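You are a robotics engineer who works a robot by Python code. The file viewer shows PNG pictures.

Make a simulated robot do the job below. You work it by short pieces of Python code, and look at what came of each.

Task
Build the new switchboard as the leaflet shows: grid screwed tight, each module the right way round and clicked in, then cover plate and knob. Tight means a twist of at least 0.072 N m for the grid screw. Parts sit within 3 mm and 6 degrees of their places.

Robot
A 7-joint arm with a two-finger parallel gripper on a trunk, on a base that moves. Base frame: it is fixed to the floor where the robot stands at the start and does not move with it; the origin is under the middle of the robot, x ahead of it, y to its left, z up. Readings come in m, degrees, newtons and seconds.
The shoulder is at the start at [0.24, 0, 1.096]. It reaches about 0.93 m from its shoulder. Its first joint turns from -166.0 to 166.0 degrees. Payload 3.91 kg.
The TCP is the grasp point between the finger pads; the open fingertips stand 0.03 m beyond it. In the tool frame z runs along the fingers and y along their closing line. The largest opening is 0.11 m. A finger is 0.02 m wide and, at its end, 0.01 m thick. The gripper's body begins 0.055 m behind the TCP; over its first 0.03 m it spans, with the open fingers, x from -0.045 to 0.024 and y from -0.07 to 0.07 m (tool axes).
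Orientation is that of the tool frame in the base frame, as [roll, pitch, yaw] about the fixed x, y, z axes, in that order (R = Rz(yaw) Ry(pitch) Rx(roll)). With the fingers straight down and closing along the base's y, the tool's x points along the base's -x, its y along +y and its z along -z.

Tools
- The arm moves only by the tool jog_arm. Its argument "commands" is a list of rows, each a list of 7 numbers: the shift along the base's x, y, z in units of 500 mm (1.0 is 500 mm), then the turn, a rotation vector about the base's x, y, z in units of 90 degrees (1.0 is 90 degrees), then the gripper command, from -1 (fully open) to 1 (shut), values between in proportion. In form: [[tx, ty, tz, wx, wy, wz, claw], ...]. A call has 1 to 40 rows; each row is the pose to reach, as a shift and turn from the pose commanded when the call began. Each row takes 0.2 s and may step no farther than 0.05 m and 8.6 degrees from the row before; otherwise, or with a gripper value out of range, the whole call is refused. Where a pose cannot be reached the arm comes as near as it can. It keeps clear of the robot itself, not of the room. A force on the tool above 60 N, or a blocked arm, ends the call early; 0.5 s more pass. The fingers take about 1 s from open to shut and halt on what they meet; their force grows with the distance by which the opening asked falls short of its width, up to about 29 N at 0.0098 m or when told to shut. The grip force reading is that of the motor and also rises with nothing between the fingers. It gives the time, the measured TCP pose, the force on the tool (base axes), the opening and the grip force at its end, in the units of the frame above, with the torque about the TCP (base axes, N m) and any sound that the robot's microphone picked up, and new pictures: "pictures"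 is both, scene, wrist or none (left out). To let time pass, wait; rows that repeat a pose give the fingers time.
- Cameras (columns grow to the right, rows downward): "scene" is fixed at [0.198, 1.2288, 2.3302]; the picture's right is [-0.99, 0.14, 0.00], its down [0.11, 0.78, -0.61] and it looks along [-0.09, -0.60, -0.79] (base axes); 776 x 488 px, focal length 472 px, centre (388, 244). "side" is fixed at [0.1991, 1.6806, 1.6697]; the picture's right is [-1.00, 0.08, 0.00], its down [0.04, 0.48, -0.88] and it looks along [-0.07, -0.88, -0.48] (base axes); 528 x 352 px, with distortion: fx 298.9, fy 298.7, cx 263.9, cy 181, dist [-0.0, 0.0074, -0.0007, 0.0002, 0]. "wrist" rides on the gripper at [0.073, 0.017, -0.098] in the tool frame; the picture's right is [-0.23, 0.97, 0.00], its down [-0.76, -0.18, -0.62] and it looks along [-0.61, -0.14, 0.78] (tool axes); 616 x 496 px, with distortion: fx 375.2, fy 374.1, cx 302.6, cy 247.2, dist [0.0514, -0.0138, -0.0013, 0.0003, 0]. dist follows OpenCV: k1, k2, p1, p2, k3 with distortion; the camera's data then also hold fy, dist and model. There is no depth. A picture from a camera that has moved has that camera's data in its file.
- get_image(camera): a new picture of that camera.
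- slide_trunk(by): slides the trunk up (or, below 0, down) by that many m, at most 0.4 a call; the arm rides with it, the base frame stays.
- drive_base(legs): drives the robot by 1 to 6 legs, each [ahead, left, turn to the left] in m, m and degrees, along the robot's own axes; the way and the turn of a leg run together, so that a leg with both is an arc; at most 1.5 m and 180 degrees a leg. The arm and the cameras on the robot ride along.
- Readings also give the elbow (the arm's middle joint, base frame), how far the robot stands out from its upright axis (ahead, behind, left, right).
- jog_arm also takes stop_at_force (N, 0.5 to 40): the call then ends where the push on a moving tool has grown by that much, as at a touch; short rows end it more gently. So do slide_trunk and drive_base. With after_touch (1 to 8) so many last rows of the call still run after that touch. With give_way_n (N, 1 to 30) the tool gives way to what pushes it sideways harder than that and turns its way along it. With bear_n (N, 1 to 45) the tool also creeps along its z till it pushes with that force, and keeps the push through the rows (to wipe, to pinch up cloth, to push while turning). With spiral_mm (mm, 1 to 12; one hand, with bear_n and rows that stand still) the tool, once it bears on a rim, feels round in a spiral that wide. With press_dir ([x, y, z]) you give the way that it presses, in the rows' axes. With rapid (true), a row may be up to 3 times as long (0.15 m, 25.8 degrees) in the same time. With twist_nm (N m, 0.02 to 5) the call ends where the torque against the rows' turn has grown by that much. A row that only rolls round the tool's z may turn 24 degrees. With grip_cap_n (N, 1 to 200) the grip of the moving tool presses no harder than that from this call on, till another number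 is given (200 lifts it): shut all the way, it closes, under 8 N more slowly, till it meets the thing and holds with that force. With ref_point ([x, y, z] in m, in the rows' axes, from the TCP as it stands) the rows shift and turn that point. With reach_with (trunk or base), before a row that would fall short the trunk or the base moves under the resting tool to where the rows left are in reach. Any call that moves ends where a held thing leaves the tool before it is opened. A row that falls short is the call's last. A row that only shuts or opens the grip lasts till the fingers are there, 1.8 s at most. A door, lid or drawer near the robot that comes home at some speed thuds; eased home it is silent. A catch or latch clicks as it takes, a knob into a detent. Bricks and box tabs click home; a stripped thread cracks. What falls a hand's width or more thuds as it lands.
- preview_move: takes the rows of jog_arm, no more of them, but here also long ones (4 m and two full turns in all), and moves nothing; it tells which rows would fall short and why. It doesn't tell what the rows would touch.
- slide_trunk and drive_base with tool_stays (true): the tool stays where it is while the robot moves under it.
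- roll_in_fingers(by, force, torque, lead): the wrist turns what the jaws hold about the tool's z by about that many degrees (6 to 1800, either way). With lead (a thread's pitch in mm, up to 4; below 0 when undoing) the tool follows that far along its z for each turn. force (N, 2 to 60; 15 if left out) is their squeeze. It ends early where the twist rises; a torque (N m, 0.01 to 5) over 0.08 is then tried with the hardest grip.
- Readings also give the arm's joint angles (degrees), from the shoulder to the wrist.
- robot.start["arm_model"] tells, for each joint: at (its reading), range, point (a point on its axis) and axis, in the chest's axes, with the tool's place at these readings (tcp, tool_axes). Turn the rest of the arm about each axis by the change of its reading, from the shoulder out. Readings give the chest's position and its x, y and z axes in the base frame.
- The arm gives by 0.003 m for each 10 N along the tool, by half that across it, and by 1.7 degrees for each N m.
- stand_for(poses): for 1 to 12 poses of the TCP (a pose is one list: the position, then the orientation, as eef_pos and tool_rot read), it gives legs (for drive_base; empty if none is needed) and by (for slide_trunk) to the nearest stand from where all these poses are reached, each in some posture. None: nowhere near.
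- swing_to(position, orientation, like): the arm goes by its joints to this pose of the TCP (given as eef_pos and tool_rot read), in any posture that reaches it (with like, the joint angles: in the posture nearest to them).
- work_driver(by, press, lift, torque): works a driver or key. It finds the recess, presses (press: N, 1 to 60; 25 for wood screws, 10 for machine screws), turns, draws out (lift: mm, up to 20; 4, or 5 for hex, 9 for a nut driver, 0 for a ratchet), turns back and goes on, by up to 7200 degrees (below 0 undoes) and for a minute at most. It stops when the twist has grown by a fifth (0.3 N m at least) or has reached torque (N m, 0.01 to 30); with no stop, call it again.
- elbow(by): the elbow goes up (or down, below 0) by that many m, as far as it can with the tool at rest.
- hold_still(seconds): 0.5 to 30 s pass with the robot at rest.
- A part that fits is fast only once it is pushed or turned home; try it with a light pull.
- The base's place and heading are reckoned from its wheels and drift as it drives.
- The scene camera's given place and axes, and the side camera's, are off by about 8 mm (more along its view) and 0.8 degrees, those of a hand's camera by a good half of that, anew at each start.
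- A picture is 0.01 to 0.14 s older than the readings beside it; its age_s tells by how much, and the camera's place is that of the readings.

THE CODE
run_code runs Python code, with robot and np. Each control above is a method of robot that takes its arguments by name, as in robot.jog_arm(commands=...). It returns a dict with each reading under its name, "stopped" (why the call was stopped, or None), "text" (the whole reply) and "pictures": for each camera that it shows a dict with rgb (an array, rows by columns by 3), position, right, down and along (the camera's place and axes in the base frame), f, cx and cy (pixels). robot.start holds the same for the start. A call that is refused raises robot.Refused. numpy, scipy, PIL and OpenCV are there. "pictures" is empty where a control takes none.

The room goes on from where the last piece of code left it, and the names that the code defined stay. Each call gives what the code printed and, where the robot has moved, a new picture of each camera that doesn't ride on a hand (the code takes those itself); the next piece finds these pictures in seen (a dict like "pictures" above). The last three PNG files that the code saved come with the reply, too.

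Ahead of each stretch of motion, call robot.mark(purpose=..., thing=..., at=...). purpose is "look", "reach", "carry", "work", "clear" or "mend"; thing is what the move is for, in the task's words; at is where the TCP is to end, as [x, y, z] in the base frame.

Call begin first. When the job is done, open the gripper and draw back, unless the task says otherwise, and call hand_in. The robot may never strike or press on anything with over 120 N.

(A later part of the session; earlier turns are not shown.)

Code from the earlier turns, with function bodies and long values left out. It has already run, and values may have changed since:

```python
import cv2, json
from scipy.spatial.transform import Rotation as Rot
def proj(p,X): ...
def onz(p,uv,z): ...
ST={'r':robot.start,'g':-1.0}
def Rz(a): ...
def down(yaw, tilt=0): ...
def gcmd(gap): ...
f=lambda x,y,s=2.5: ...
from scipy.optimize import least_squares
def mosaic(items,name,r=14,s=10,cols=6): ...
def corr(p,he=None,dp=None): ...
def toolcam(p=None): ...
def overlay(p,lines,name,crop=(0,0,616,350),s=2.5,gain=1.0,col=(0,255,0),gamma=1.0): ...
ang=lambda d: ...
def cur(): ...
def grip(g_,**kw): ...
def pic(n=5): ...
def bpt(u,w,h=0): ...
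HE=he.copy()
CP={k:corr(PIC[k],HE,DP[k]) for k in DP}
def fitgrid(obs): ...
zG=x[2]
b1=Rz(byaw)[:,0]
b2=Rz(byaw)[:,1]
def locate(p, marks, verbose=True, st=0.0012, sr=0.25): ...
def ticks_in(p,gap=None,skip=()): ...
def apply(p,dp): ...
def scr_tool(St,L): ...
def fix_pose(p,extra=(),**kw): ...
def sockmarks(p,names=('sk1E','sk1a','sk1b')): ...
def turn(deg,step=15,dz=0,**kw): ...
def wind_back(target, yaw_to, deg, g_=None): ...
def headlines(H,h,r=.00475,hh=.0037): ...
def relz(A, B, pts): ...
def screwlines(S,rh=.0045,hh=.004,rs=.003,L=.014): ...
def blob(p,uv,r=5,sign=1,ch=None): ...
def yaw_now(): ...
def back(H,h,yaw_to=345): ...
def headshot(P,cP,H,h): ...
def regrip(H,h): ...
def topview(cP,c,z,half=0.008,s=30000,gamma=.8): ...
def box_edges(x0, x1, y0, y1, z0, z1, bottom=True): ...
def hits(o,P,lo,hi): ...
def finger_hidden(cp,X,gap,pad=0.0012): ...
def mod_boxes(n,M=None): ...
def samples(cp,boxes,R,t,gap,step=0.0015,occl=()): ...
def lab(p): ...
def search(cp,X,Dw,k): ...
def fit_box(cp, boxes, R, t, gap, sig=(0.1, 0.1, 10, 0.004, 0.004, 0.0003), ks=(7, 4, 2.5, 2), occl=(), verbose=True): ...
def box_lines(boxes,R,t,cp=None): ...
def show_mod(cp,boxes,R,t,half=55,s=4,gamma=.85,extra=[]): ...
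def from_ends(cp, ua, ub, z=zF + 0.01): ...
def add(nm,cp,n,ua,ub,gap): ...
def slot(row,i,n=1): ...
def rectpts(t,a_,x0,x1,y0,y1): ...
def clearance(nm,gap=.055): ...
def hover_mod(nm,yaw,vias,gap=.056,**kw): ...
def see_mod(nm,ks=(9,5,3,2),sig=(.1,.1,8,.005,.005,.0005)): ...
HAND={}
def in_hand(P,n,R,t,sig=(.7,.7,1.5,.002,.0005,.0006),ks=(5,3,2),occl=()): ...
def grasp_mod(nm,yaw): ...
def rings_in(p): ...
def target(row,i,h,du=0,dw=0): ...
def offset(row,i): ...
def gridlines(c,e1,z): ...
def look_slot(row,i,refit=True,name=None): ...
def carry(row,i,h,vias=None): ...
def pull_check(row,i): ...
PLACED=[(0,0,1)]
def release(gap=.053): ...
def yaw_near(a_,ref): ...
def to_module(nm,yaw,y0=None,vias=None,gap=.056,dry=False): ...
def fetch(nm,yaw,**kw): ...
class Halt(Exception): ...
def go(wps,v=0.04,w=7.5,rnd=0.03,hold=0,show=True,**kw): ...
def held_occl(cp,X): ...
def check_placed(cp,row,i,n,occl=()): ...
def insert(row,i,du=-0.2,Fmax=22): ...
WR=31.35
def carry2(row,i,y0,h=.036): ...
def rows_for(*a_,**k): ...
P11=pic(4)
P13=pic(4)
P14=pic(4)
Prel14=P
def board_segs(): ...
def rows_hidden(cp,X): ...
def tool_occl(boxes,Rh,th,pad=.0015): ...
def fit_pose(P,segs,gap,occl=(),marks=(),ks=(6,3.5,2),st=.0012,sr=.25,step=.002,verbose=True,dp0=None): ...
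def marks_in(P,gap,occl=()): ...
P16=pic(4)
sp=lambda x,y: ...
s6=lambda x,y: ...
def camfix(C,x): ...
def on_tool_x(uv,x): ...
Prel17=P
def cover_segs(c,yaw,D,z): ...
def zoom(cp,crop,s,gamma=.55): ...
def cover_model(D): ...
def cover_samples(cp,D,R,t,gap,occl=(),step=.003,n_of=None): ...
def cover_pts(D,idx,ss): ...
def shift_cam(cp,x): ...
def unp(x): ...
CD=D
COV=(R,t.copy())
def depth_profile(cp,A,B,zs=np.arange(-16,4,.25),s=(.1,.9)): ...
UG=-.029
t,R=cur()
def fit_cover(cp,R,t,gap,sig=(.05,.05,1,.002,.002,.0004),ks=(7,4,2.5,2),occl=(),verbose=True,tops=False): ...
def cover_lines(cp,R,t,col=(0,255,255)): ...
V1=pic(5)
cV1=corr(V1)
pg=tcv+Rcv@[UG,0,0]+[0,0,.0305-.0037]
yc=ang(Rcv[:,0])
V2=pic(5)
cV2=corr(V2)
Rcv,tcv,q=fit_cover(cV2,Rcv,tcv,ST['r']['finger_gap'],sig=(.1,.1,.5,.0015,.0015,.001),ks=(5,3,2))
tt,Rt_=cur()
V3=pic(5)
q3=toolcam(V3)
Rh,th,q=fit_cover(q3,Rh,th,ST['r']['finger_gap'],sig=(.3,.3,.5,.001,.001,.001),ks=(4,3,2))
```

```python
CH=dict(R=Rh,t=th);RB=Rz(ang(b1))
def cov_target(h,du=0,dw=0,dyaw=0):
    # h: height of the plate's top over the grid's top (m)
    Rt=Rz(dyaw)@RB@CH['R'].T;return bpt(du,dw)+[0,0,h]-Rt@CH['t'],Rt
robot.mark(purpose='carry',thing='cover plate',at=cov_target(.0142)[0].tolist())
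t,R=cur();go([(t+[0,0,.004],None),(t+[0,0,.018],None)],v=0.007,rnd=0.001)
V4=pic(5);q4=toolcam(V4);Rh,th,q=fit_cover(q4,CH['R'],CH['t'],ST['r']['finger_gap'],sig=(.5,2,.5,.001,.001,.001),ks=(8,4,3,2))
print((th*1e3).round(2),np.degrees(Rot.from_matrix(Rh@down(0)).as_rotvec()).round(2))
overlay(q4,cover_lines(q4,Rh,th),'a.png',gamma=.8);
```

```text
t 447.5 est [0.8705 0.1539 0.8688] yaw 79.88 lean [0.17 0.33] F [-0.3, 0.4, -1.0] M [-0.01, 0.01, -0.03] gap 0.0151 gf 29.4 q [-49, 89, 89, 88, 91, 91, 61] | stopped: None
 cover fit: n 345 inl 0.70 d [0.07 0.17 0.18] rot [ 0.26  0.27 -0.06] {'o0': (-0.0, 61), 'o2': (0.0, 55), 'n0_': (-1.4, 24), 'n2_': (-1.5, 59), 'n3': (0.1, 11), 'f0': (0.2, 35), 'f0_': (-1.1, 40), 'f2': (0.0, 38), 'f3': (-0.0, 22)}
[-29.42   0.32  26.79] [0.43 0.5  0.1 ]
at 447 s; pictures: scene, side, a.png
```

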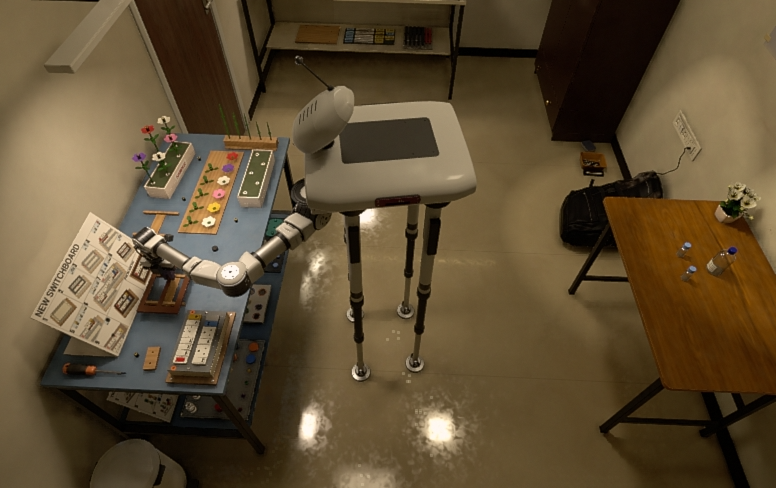

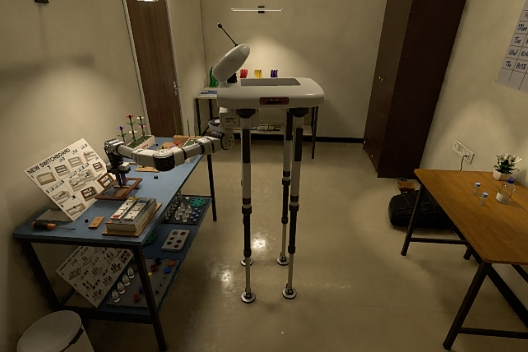

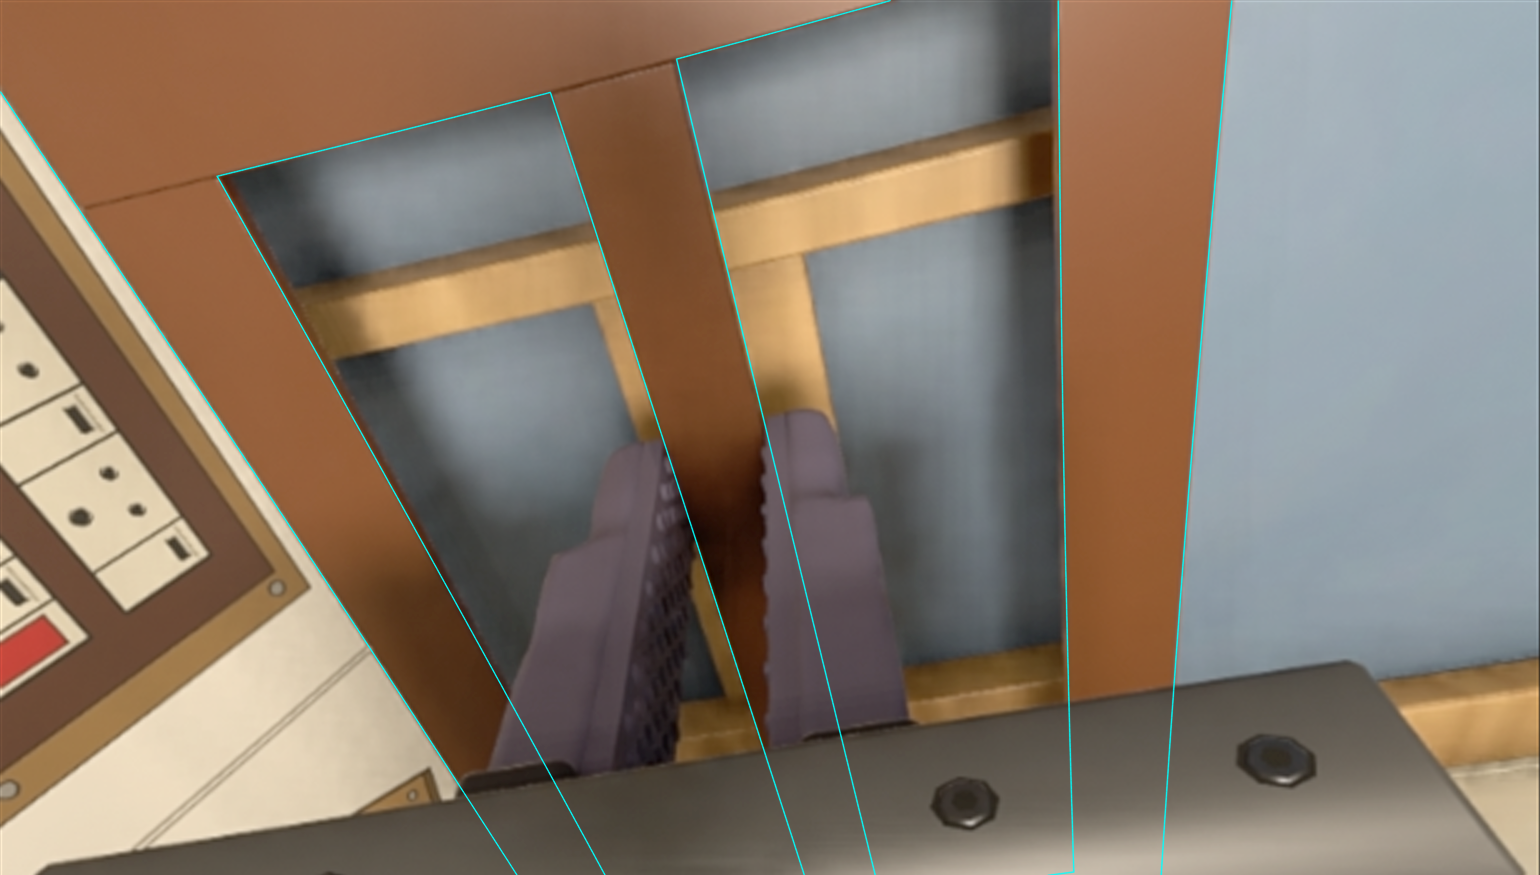

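```python
t,R=cur();p,Rt=cov_target(.034);print(p)
go([(np.r_[t[:2],.942],None),(np.r_[p[:2],.945],Rt),(p,Rt)],v=0.03,rnd=0.02)
def cover_boxes():
    U,W,u,w,m,T,t_=[CD[k]*1e-3 for k in 'UWuwmTt']
    return [(-U,U,w,W,-t_,0),(-U,U,-W,-w,-t_,0),(-U,U,-m,m,-t_,0),(u,U,-W,W,-t_,0),(-U,-u,-W,W,-t_,0),(-U,U,W-.003,W,-T,0),(-U,U,-W,-W+.003,-T,0),(U-.003,U,-W,W,-T,0),(-U,-U+.003,-W,W,-T,0)]
V5=pic(5);cV5=corr(V5);q5=toolcam(V5)
Rh,th,q=fit_cover(q5,CH['R'],CH['t'],ST['r']['finger_gap'],sig=(.3,1,.3,.001,.001,.001),ks=(4,3,2))
print((th*1e3).round(2),np.degrees(Rot.from_matrix(Rh@down(0)).as_rotvec()).round(2))
def clip_lines(cp,segs,col=(0,255,0)):
    out=[]
    for A,B,*_ in segs:
        X=A+np.linspace(0,1,25)[:,None]*(B-A);w=X-cp['position'];z=w@cp['along'];k=(z>.02)&(np.hypot(w@cp['right'],w@cp['down'])<1.2*z)
        if k.sum()>1: out.append((list(X[k]),col))
    return out
tt,Rt_=cur()
overlay(cV5,cover_lines(cV5,Rt_@Rh,tt+Rt_@th)+clip_lines(cV5,board_segs()),'a.png',gamma=.8);
```

```text
[0.7289 0.4035 0.9153]
t 450.8 est [0.728  0.4036 0.9136] yaw 80.37 lean [-0.14  0.33] F [0.2, 0.4, -1.1] M [-0.03, -0.02, -0.03] gap 0.0151 gf 29.1 q [-85, 90, 85, 99, 89, 96, 85] | stopped: None
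 cover fit: n 342 inl 0.98 d [-0.15  0.03  0.17] rot [-0.07  0.03 -0.07] {'o0': (0.1, 61), 'o2': (-0.0, 54), 'n0_': (-0.4, 24), 'n2_': (0.2, 58), 'n3': (-0.0, 11), 'f0': (-0.3, 35), 'f0_': (-0.2, 40), 'f2': (-0.2, 37), 'f3': (-0.0, 22)}
[-29.63   0.18  26.78] [0.1  0.27 0.09]
at 451 s; pictures: scene, side, a.png
```

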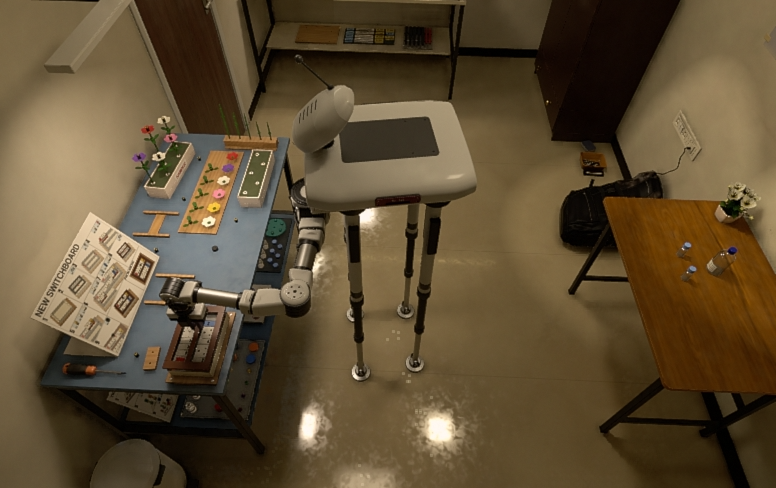

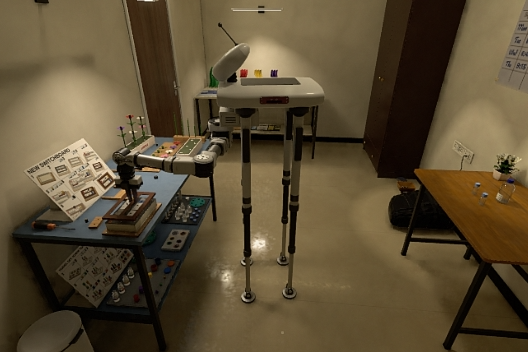

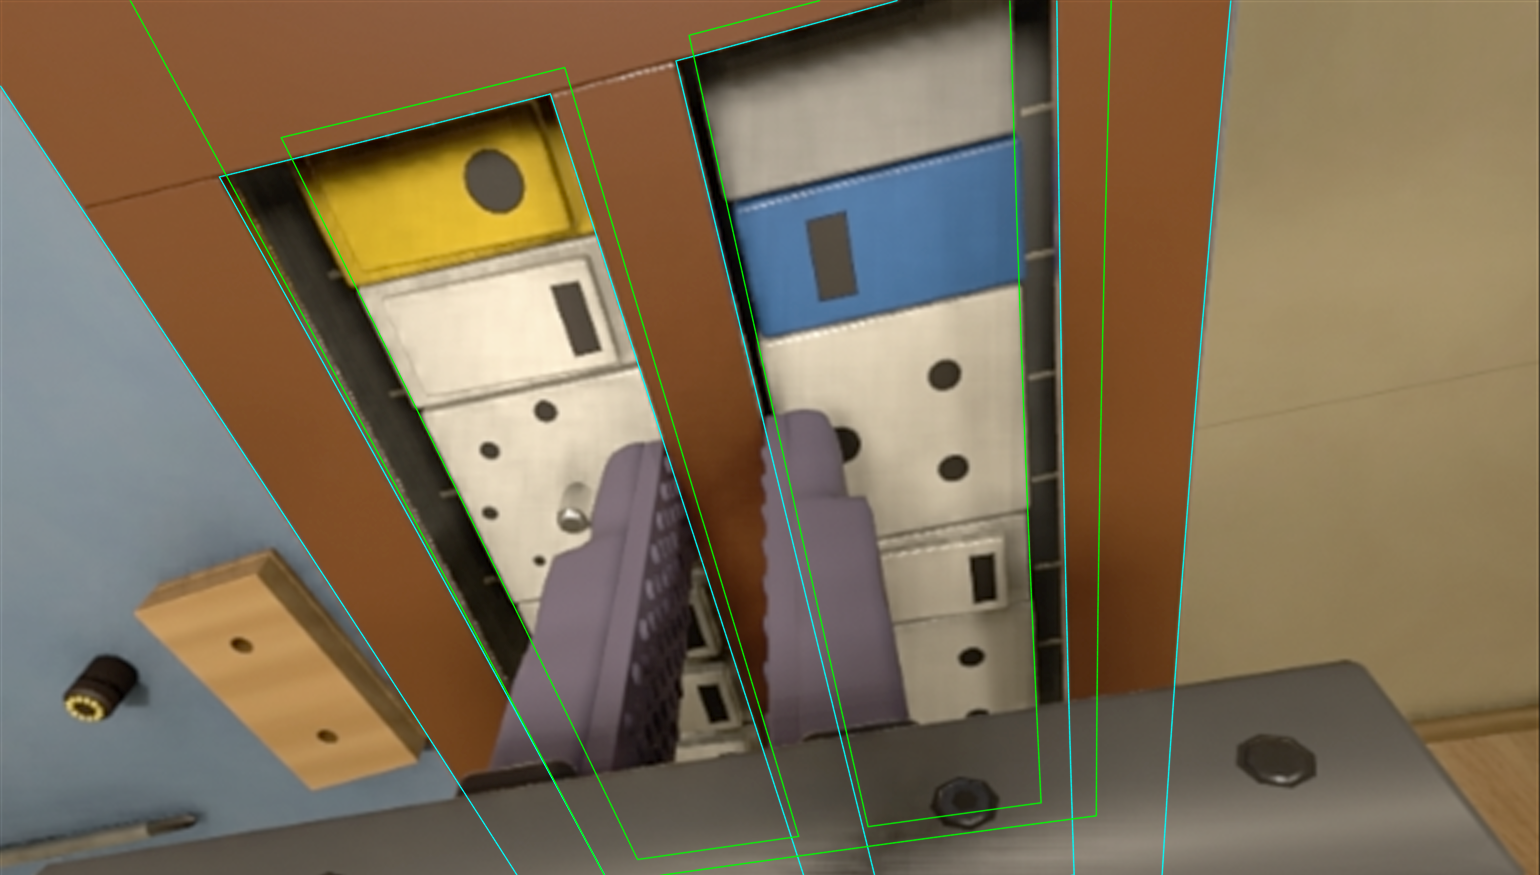

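```python
def dark_blob(p,uv,r):
    g=p['rgb'].astype(np.float32).mean(2);x0,y0=int(round(uv[0])),int(round(uv[1]));R_=int(r*1.7+4)
    if not(R_<=x0<616-R_ and R_<=y0<496-R_): return None
    pa=cv2.resize(g[y0-R_:y0+R_+1,x0-R_:x0+R_+1],None,fx=4,fy=4,interpolation=cv2.INTER_CUBIC);n=pa.shape[0];yy,xx=np.mgrid[:n,:n];d=np.hypot(xx-n/2,yy-n/2)/4
    lo=np.percentile(pa[d<max(r,3)+1],8);hi=np.percentile(pa[d>r*1.2],70)
    if hi-lo<25: return None
    m=(pa<(lo+hi)/2).astype(np.uint8);k,lb,st,ce=cv2.connectedComponentsWithStats(m)
    if k<2: return None
    j=1+np.argmin(np.hypot(ce[1:,0]-n/2,ce[1:,1]-n/2));s=st[j]
    if s[0]==0 or s[1]==0 or s[0]+s[2]==n or s[1]+s[3]==n: return None
    ar=s[4]/16/(np.pi*r*r)
    if not .4<ar<1.8: return None
    return np.array([x0-R_,y0-R_])+(ce[j]+.5)/4-.5
def buw(X): d=X-bpt(0,0);return np.array([d@b1,d@b2,d[2]])*1e3
H=10.26;FE={}
for nm,px,h,r in[('y',(494,181),13,4),('m06',(576,318),13,4),('rg5',(545,411),H,1.9),('rg4',(490,451),H,1.7),('rg3',(490,513),H,1.5),('rg2',(539,561),H,1.3),('usb',(832,256),H,4.5),('k1a',(944,375),H,2.6),('k1b',(953,468),H,2.6),('m13',(984,577),13,4),('k2a',(971,657),H,2.6)]:
    FE[nm]=[buw(onz(cV5,f(*px),zG+h*1e-3)),r]
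s22=lambda x,y:np.array([60+x/2.2,y/2.2])
FE['k1e']=[buw(onz(CP['sp4'],s22(528,186),zG+H*1e-3)),3.4];FE['rg1']=[buw(onz(CP['sp3'],s22(817,199),zG+H*1e-3)),1.1]
FE['k2e']=[buw(onz(CP['sp2'],s22(500,506),zG+H*1e-3))*[0,0,1]+[45.26,FE['k1e'][0][1],0],3.4];FE['k2b']=[FE['k2a'][0]+[18,0,0],2.6]
FE['m03']=[np.array([11.3,FE['m06'][0][1],13]),4]
for k,v in FE.items(): print(k,v[0].round(1))
def feats_in(P,gap,occl=(),names=None,dp=None):
    cp=corr(P,HE,dp);out={}
    for k,(q,r) in FE.items():
        if names and k not in names: continue
        X=bpt(*q);z=(X-cp['position'])@cp['along']
        if z<.04 or np.hypot((X-cp['position'])@cp['right'],(X-cp['position'])@cp['down'])>1.1*z: continue
        ring=np.array([X+(b1*np.cos(a)+b2*np.sin(a))*(r+1.2)*1e-3 for a in np.arange(8)*np.pi/4]);h=finger_hidden(cp,ring,gap,pad=-.001)
        for fn in occl: h|=fn(cp,ring)
        if h.any(): continue
        u=proj(cp,X);rp=r*1e-3/z*375*.92;v=dark_blob(P,u,rp)
        if v is not None: v=dark_blob(P,v,rp)
        if v is not None and np.linalg.norm(v-u)<8: out[k]=v
    return out
hm=lambda n:tool_occl(mod_boxes(n),HAND['R0'],np.array([0,0,.033]),.001)
covocc=tool_occl(cover_boxes(),Rh,th,0)
VW=[('P13',P13,.0433,[hm(1)],9),('P14',P14,.0433,[hm(2)],10),('rel14',Prel14,.051,[],11),('P16',P16,.0433,[hm(1)],11),('rel17',Prel17,.051,[],13),('V5',V5,.015,[covocc],13)]
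OB={}
for nm,PP,g,oc,np_ in VW:
    o=feats_in(PP,g,oc)
    if np_<13: o.pop('usb',None)
    if np_<11: [o.pop(k,None) for k in('k1a','k1b','k1e')]
    if np_<10: o.pop('m13',None)
    OB[nm]=o;print(nm,list(o))
mosaic([(PP,v,nm+' '+k) for nm,PP,*_ in VW for k,v in OB[nm].items()],'a.png',r=18,s=5,cols=10)
```

```text
y [-78.9 -24.2  13. ]
m06 [-56.4 -19.2  13. ]
rg5 [-40.4 -31.2  10.3]
rg4 [-34.9 -44.   10.3]
rg3 [-22.1 -49.4  10.3]
rg2 [ -9.2 -44.2  10.3]
usb [-56.2  24.   10.3]
k1a [-31.7  40.   10.3]
k1b [-12.5  40.   10.3]
m13 [12.6 43.7 13. ]
k2a [36.4 39.8 10.3]
k1e [-23.1  19.8  10.3]
rg1 [ -4.8 -31.   10.3]
k2e [45.3 19.8 10.3]
k2b [54.4 39.8 10.3]
m03 [ 11.3 -19.2  13. ]
P13 ['rg5', 'rg4', 'rg3', 'rg2', 'rg1', 'k2b', 'm03']
P14 ['rg5', 'rg4', 'rg3', 'rg2', 'k2a', 'rg1']
rel14 ['rg5', 'rg4', 'rg2', 'k1a', 'k1b', 'k1e']
P16 ['y', 'm06', 'rg5', 'rg4', 'rg3', 'k1b', 'k1e']
rel17 ['k1a']
V5 ['m06', 'rg5', 'rg4', 'rg3', 'usb', 'k1a', 'k1b', 'm13', 'k2a']
at 451 s; pictures: a.png
```

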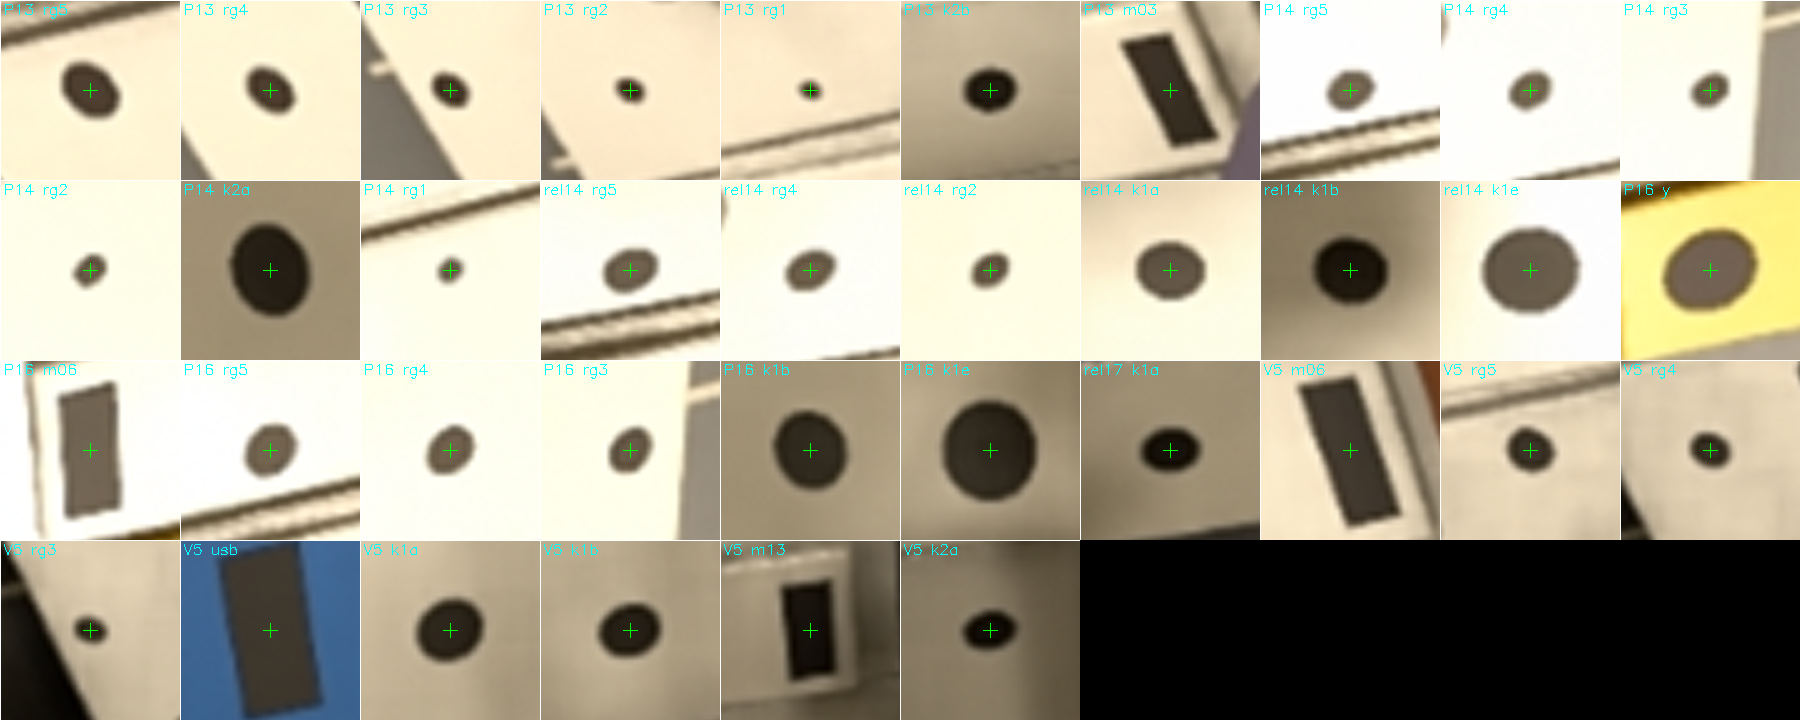

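```python
from scipy.ndimage import map_coordinates as mc
def tick_ridges(P,cp,gap,occl):
    out=[];g=P['rgb'].astype(float).mean(2)
    for i in range(-3,4):
        for s in(-1,1):
            ws=np.array([60.3,61,61.7])*s;X=np.array([bpt(i*22.63,w) for w in ws]);v=X[1]-cp['position'];z=v@cp['along']
            if z<.04 or np.hypot(v@cp['right'],v@cp['down'])>1.1*z: continue
            Xs=np.array([bpt(i*22.63+du,w) for du in(-2.5,2.5) for w in(59.3*s,62.5*s)]);h=finger_hidden(cp,Xs,gap,pad=.001)|rows_hidden(cp,Xs)
            for fn in occl: h|=fn(cp,Xs)
            if h.any(): continue
            us=np.arange(-2.6,2.61,.1);pr=np.mean([mc(g,proj(cp,np.array([bpt(i*22.63+u_,w) for u_ in us]))[:,::-1].T,order=3) for w in ws],0)
            pr=pr-np.linspace(pr[:4].mean(),pr[-4:].mean(),len(pr));j=pr.argmax()
            if pr[j]<12 or j<8 or j>len(us)-9: continue
            wt=np.clip(pr-pr[j]*.4,0,None)*(np.abs(us-us[j])<1.2);uc=(wt*us).sum()/wt.sum()
            uv=proj(cp,bpt(i*22.63+uc,61*s));tg=proj(cp,bpt(i*22.63+uc,62*s))-uv;tg/=np.linalg.norm(tg);out.append((X[1],uv,np.array([-tg[1],tg[0]])))
    return out
def edge_obs(P,cp,segs,gap,occl,k=3,step=.003):
    X=[];D=[]
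    for A,B,nm in segs:
        L=np.linalg.norm(B-A);n=max(2,int(L/step));s=np.linspace(.002/L,1-.002/L,n);X.append(A+s[:,None]*(B-A));D.append(np.tile((B-A)/L,(n,1)))
    X=np.vstack(X);D=np.vstack(D);v=X-cp['position'];z=v@cp['along'];k_=(z>.02)&(np.hypot(v@cp['right'],v@cp['down'])<1.15*z);X,D=X[k_],D[k_]
    if not len(X): return X,np.zeros((0,2)),np.zeros((0,2))
    k_=~finger_hidden(cp,X,gap,pad=.002)
    for fn in occl: k_&=~fn(cp,X)
    X,D=X[k_],D[k_]
    if not len(X): return X,np.zeros((0,2)),np.zeros((0,2))
    tg,nr,ok,G=search(cp,X,D,k);return X[ok],tg[ok],nr[ok]
VW2=VW+[('P11',P11,.0433,[hm(2)],8)];OB['P11']={k:v for k,v in feats_in(P11,.0433,[hm(2)]).items() if k[:2]=='rg' or k=='m03'}
names=sorted({k for o in OB.values() for k in o});_pl=list(PLACED);nv=len(VW2)
x=np.r_[np.zeros(6*nv),np.ravel([FE[k][0] for k in names])];x00=x.copy()
for it in range(2):
    CON=[]
    for vi,(nm,PP,g,oc,np_) in enumerate(VW2):
        PLACED[:]=_pl[:np_];cp=corr(PP,HE,x[6*vi:6*vi+6])
        CON.append((marks_in(PP,g,oc) if nm!='V5' else [],tick_ridges(PP,cp,g,oc),edge_obs(PP,cp,[s for s in board_segs() if s[2] in('g0','g2')],g,oc+[rows_hidden],5-2*it)))
    PLACED[:]=_pl
    def res(x,show=False):
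        F=dict(zip(names,x[6*nv:].reshape(-1,3)));r=[]
        for vi,(nm,PP,g,oc,np_) in enumerate(VW2):
            dp=x[6*vi:6*vi+6];cp=corr(PP,HE,dp);mk,tk,(EX,ET,EN)=CON[vi];r+=[dp[:3]/np.radians(.25),dp[3:]/.0012]
            e1=np.ravel([proj(cp,bpt(*F[k]))-v for k,v in OB[nm].items()]);e2=np.ravel([proj(cp,X)-v for X,v in mk]);e3=np.array([(proj(cp,X)-v)@n for X,v,n in tk])
            e4=((proj(cp,EX)-ET)*EN).sum(1) if len(EX) else np.zeros(0)
            r+=[e1/.25,e2/.4,e3/.35,e4/1.5]
            if show: print(nm,np.degrees(dp[:3]).round(2),(dp[3:]*1e3).round(2),'feat %.2f'%np.abs(e1).max(),'marks',e2.round(1),'ticks',e3.round(1),'edges',len(e4),np.median(np.abs(e4)).round(2) if len(e4) else '')
        for k in names: r.append([(F[k][2]-(13 if k[0] in'ym' else 10.4))/(1.5 if k[0] in'ym' else .25)])
        return np.concatenate(r)
    x=least_squares(res,x,x_scale=np.r_[[1e-3]*(6*nv),[1]*(3*len(names))],loss='soft_l1').x
res(x,True);XB=x.copy()
for k,q in zip(names,x[6*nv:].reshape(-1,3)): print(k,q.round(2));FE[k][0]=q.copy()
```

```text
P13 [ 0.13 -0.    0.11] [ 0.08  0.25 -1.17] feat 0.14 marks [ 0.4 -0.1  0.   0.1] ticks [ 0.3 -0.2 -0.2 -0.  -0.2  0.2 -0.2 -0.2] edges 61 0.28
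P14 [ 0.03 -0.06 -0.1 ] [0.15 0.18 0.51] feat 0.12 marks [ 0.3  0.1 -0.7 -0.4] ticks [ 0.1  0.2  0.1  0.1 -0.   0. ] edges 74 0.1
rel14 [-0.02  0.07  0.11] [-1.68  0.48  0.18] feat 0.14 marks [0. 0.] ticks [ 0.1 -0.1  0.1  0.2  0.1 -0.1 -0.1  0. ] edges 65 0.12
P16 [-0.06  0.05  0.05] [0.17 0.13 0.07] feat 0.11 marks [-0.6 -0.1] ticks [ 0.2  0.1 -0.1  0.  -0.   0.1] edges 57 0.12
rel17 [-0.17 -0.47  0.31] [-0.18 -0.31 -0.47] feat 0.09 marks [-0.2 -0.2  0.7  0.1] ticks [] edges 31 0.16
V5 [-0.   -0.22  0.14] [ 0.21 -0.28 -0.3 ] feat 0.14 marks [] ticks [-0.1 -0.1 -0.1 -0.5] edges 0 
P11 [ 0.08 -0.06  0.2 ] [-0.09  0.11 -0.31] feat 0.11 marks [ 0.4 -0.2  0.2 -0.1 -0.4  0.1] ticks [ 0.  -0.1 -0.1 -0.1  0.  -0.1  0.1 -0.2] edges 64 0.22
k1a [-32.26  39.65  10.63]
k1b [-13.15  39.74  10.5 ]
k1e [-22.67  19.54  10.48]
k2a [35.69 39.65 10.46]
k2b [55.33 39.53 10.4 ]
m03 [ 11.06 -18.25  14.37]
m06 [-56.78 -19.35  13.79]
m13 [12.35 43.34 13.  ]
rg1 [ -4.44 -31.34  10.76]
rg2 [ -9.74 -44.11  10.82]
rg3 [-22.52 -49.41  10.87]
rg4 [-35.34 -44.16  10.8 ]
rg5 [-40.69 -31.35  10.82]
usb [-56.48  23.53  10.4 ]
y [-80.57 -24.52  13.  ]
at 451 s; pictures: none, as the robot has not moved
```

```python
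Hh=10.3;tab={}
for vi,(nm,PP,g,oc,np_) in enumerate(VW2):
    cp=corr(PP,HE,XB[6*vi:6*vi+6]);cw=buw(cp['position']);PLACED[:]=_pl[:np_]
    for (row,i,n) in _pl[:np_]:
        ua,ub=90.52-22.63*i-2,90.52-22.63*(i+n)+2;w0=-WR if row==0 else WR
        for s in(-1,1):
            w=w0+s*22.13
            if (cw[1]-w)*s>0: continue
            X,tg,nr=edge_obs(PP,cp,[(bpt(ua,w,Hh),bpt(ub,w,Hh),'')],g,oc+[rows_hidden],k=4,step=.001)
            if len(X)>6:
                d=np.array([buw(onz(cp,q,zG+Hh*1e-3))[1] for q in tg]);tab.setdefault((row,s,i),[]).append((nm,round(float(np.median(d)),2)))
PLACED[:]=_pl
for k in sorted(tab): print(k,tab[k])
def locate2(P,gap,occl,verbose=True,dp0=None):
    o=feats_in(P,gap,occl,dp=dp0);mk=[(bpt(*FE[k][0]),v) for k,v in o.items()]
    dp=locate(P,mk,verbose,st=.002,sr=.3);return dp,list(o)
def cov_look(name=None,refit=True):
    P=pic(5);g=ST['r']['finger_gap'];q_=toolcam(P)
    if refit:
        Rh,th,q=fit_cover(q_,CH['R'],CH['t'],g,sig=(.15,.3,.1,.0004,.0003,.0004),ks=(2.5,2),verbose=False)
        print('  in hand',(th*1e3).round(2),np.degrees(Rot.from_matrix(Rh@down(0)).as_rotvec()).round(2),'inl %.2f'%q)
    dp,nm=locate2(P,g,[tool_occl(cover_boxes(),CH['R'],CH['t'],0)]);cp=apply(P,dp);tt,Rt_=cur();Rc_=Rt_@CH['R'];tc=tt+Rt_@CH['t']
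    e=np.degrees(Rot.from_matrix(RB.T@Rc_).as_rotvec());o=buw(tc)
    print('  cover centre u %.2f w %.2f h %.2f'%tuple(o),'rot',e.round(2),'| ends',buw(tc+Rc_@[-.09,0,0]).round(2),buw(tc+Rc_@[.09,0,0]).round(2),'| tips h %.2f'%((tt[2]-.0305-zG)*1e3),nm)
    if name: overlay(cp,cover_lines(cp,Rc_,tc)+clip_lines(cp,[s for s in board_segs() if s[2][0]=='r']),name,gamma=.8)
    return P,cp,o,e
CH=dict(R=Rh,t=th)
_=cov_look()
```

```text
(0, -1, 1) [('P11', -54.04)]
(0, -1, 2) [('P13', -53.41), ('P11', -53.35)]
(0, -1, 3) [('P13', -53.03), ('P14', -52.9), ('rel14', -52.86), ('P11', -52.98)]
(0, -1, 4) [('P13', -53.55), ('P14', -53.55), ('rel14', -53.5), ('P16', -53.51), ('V5', -53.68), ('P11', -53.49)]
(0, -1, 6) [('P13', -53.87), ('P14', -54.08), ('rel14', -54.01), ('P16', -53.95), ('rel17', -53.94), ('V5', -54.11)]
(0, -1, 7) [('P14', -54.83), ('P16', -54.67), ('rel17', -55.12), ('V5', -54.97)]
(1, -1, 0) [('P13', 7.86)]
(1, -1, 1) [('P13', 8.69), ('P14', 8.57), ('rel14', 8.49)]
(1, -1, 3) [('P14', 7.94), ('rel14', 7.88)]
(1, -1, 4) [('rel14', 9.26), ('rel17', 8.74), ('V5', 8.74)]
(1, -1, 6) [('rel17', 9.56), ('V5', 9.52)]
(1, -1, 7) [('rel17', 8.69), ('V5', 8.53)]
(1, 1, 1) [('P14', 53.24), ('rel14', 53.19), ('V5', 53.46)]
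(1, 1, 3) [('P14', 52.76), ('rel14', 52.71), ('P16', 52.81), ('V5', 52.79)]
(1, 1, 4) [('rel14', 53.16), ('P16', 53.32), ('rel17', 53.52), ('V5', 53.25)]
(1, 1, 6) [('rel17', 54.26), ('V5', 53.88)]
(1, 1, 7) [('rel17', 53.07), ('V5', 53.03)]
  in hand [-29.62   0.18  26.78] [0.09 0.27 0.09] inl 0.98
locate: drot [-0.08 -0.12  0.13] dpos [ 0.29 -0.24 -0.28] res [0.  0.1 0.  0.  0.  0.  0.1 0.  0.1]
  cover centre u -0.12 w 0.89 h 31.83 rot [-0.03  0.02  0.53] | ends [-90.11   0.06  31.87] [89.88  1.72 31.79] | tips h 27.99 ['m06', 'rg5', 'rg4', 'rg3', 'usb', 'k1a', 'k1b', 'm13', 'k2a']
at 451 s; pictures: none, as the robot has not moved
```

```python
DW=-.25;DY=.05
p,Rt=cov_target(.018,0,DW,DY)
go([(cov_target(.026,0,DW,DY)[0],Rt),(p,Rt)],v=0.005,rnd=0.001,stop_at_force=4)
P,cp,o,e=cov_look('a.png')
```

```text
t 452.0 est [0.73   0.4029 0.8998] yaw 79.87 lean [-0.22  0.33] F [0.9, -0.4, -0.5] M [-0.03, 0.0, -0.01] gap 0.0151 gf 29.2 q [-85, 89, 86, 99, 90, 95, 86] | stopped: None
  in hand [-29.82   0.15  26.84] [0.07 0.35 0.12] inl 0.85
locate: drot [-0.06 -0.12  0.18] dpos [ 0.58 -0.74 -0.02] res [5.2 0.1 0.1 0.  0.  0.1 0.1 0.1 0. ]
  cover centre u -0.85 w -1.78 h 18.29 rot [0.05 0.02 0.08] | ends [-90.85  -1.91  18.32] [89.15 -1.65 18.25] | tips h 14.44 ['y', 'm06', 'rg5', 'rg4', 'rg3', 'usb', 'k1a', 'k1b', 'm13']
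at 452 s; pictures: scene, side, a.png
```

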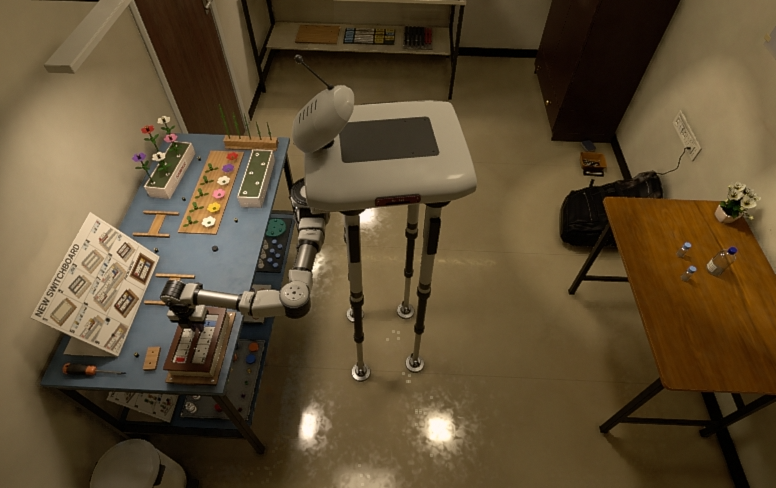

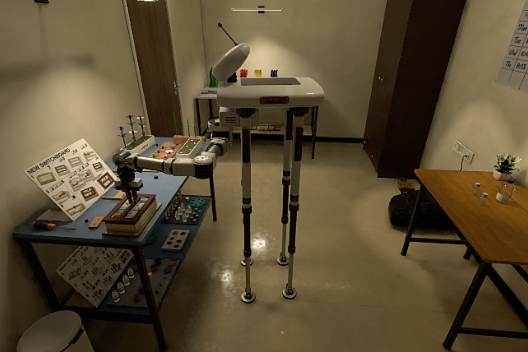

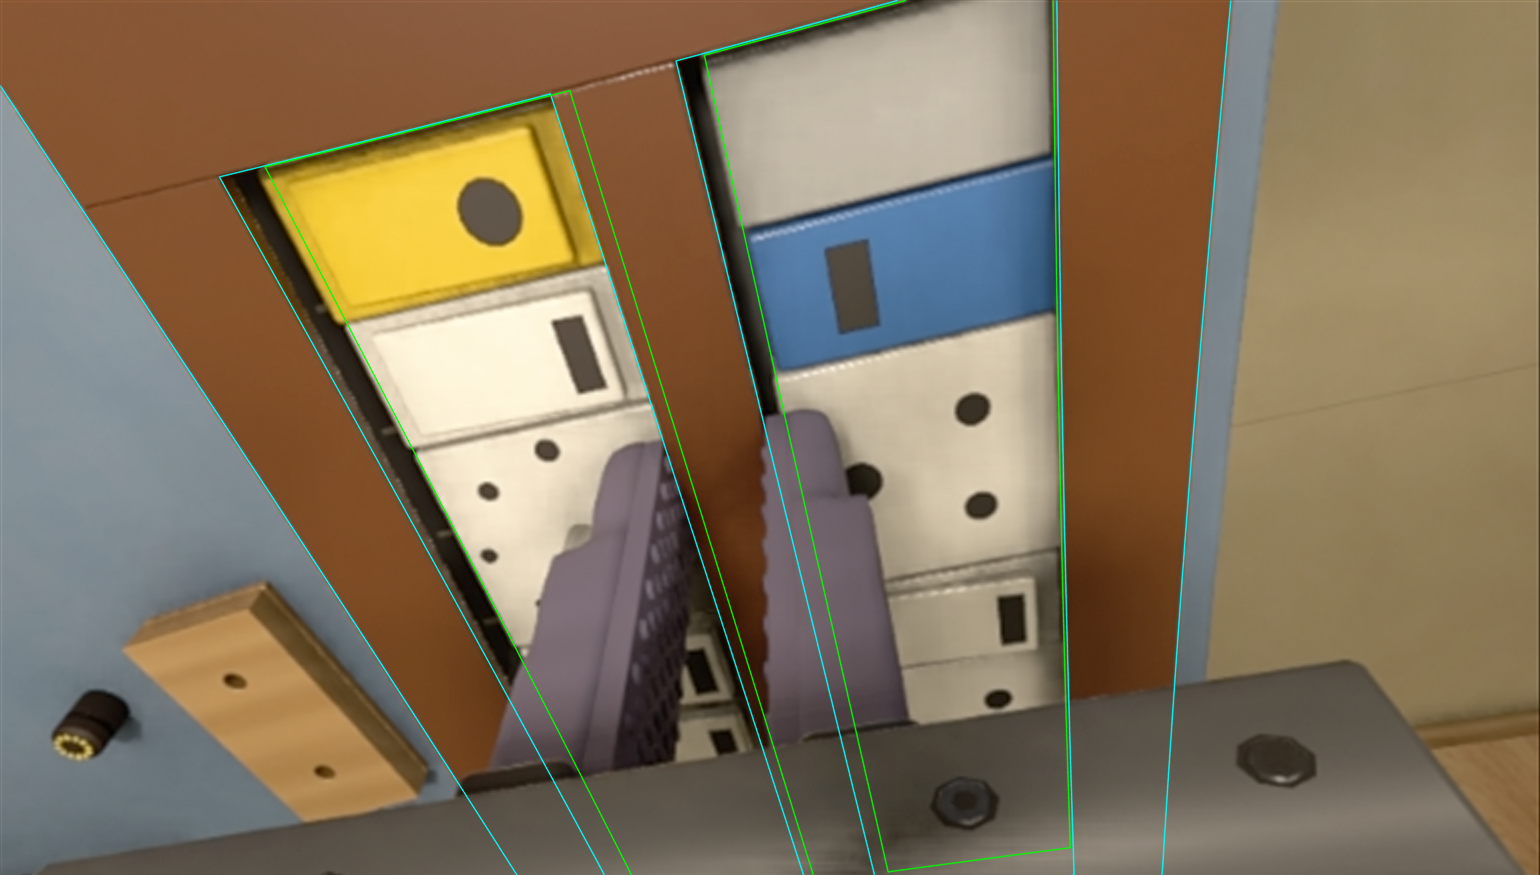

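```python
FE.pop('y')
p,Rt=cov_target(.0162,0,DW,DY)
go([(p,Rt)],v=0.0016,rnd=0.0005,stop_at_force=4)
P,cp,o,e=cov_look('a.png')
```

```text
t 452.9 est [0.7293 0.4035 0.8981] yaw 79.88 lean [-0.19  0.27] F [0.5, 1.2, -0.4] M [-0.05, 0.01, 0.03] gap 0.0151 gf 29.0 q [-85, 89, 86, 99, 90, 94, 86] | stopped: None
  in hand [-29.46   0.12  26.8 ] [0.04 0.36 0.14] inl 0.93
locate: drot [-0.03 -0.12  0.16] dpos [0.25 0.08 0.02] res [0.2 0.1 0.1 0.  0.1 0.1 0.1 0. ]
  cover centre u 0.35 w -0.54 h 16.61 rot [0.01 0.04 0.07] | ends [-89.65  -0.64  16.68] [90.35 -0.43 16.54] | tips h 12.78 ['m06', 'rg5', 'rg4', 'rg3', 'usb', 'k1a', 'k1b', 'm13']
at 453 s; pictures: scene, side, a.png
```

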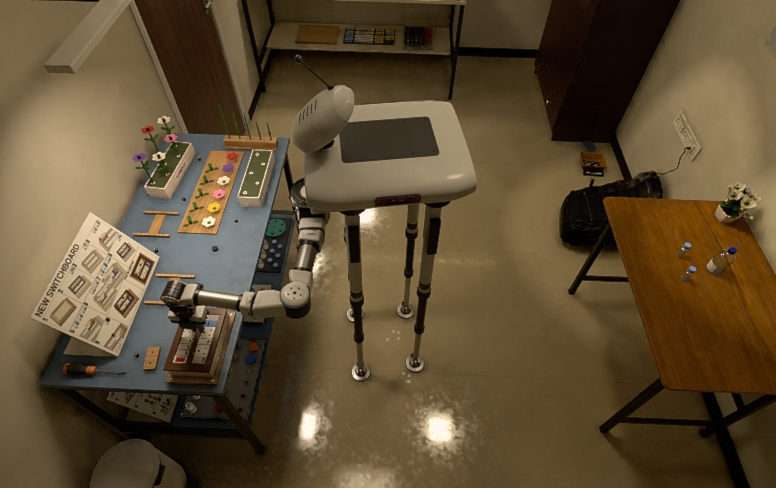

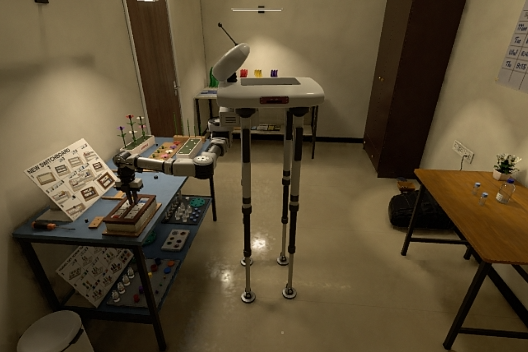

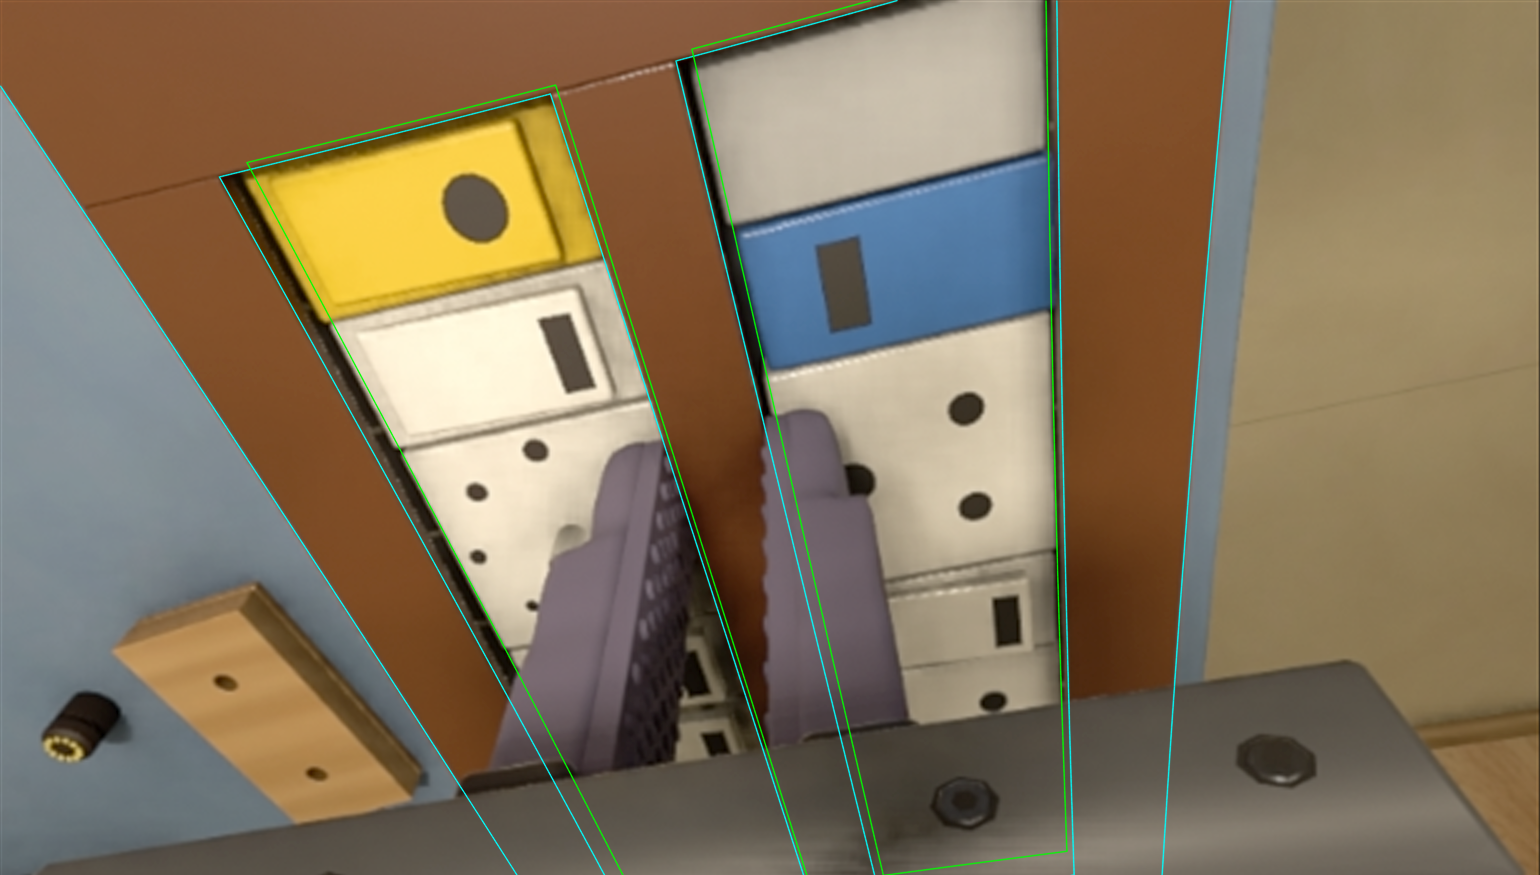

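```python
p,Rt=cov_target(.0128,0.1,DW,DY)
t,R=cur();mid=np.r_[p[:2],t[2]-.0012]
go([(mid,Rt),(p,Rt)],v=0.0012,rnd=0.0003,stop_at_force=2.5)
P,cp,o,e=cov_look('a.png')
```

```text
t 454.3 est [0.7295 0.4038 0.8983] yaw 79.74 lean [-0.09  0.47] F [-0.8, 0.5, -0.2] M [0.07, -0.04, -0.05] gap 0.0151 gf 29.4 q [-85, 89, 86, 99, 91, 94, 86] | stopped: stopped in row 4: the force on the tool changed by as much as was asked; the commanded pose now lies on the row's line, as far along as the tool got
   > stopped in row 4: the force on the tool changed by as much as was asked; the commanded pose now lies on the row's line, as far along as the tool got
  in hand [-29.44   0.06  26.76] [-0.03  0.33  0.12] inl 0.85
locate: drot [-0.06 -0.13  0.3 ] dpos [-0.92  0.19 -1.12] res [0.1 0.1 0.  0.  0.1 0.1 0.2 0.1]
  cover centre u 0.61 w 0.37 h 15.81 rot [-0.07 -0.14  0.07] | ends [-89.39   0.26  15.58] [90.61  0.48 16.04] | tips h 11.88 ['m06', 'rg5', 'rg4', 'rg3', 'usb', 'k1a', 'k1b', 'm13']
at 454 s; pictures: scene, side, a.png
```

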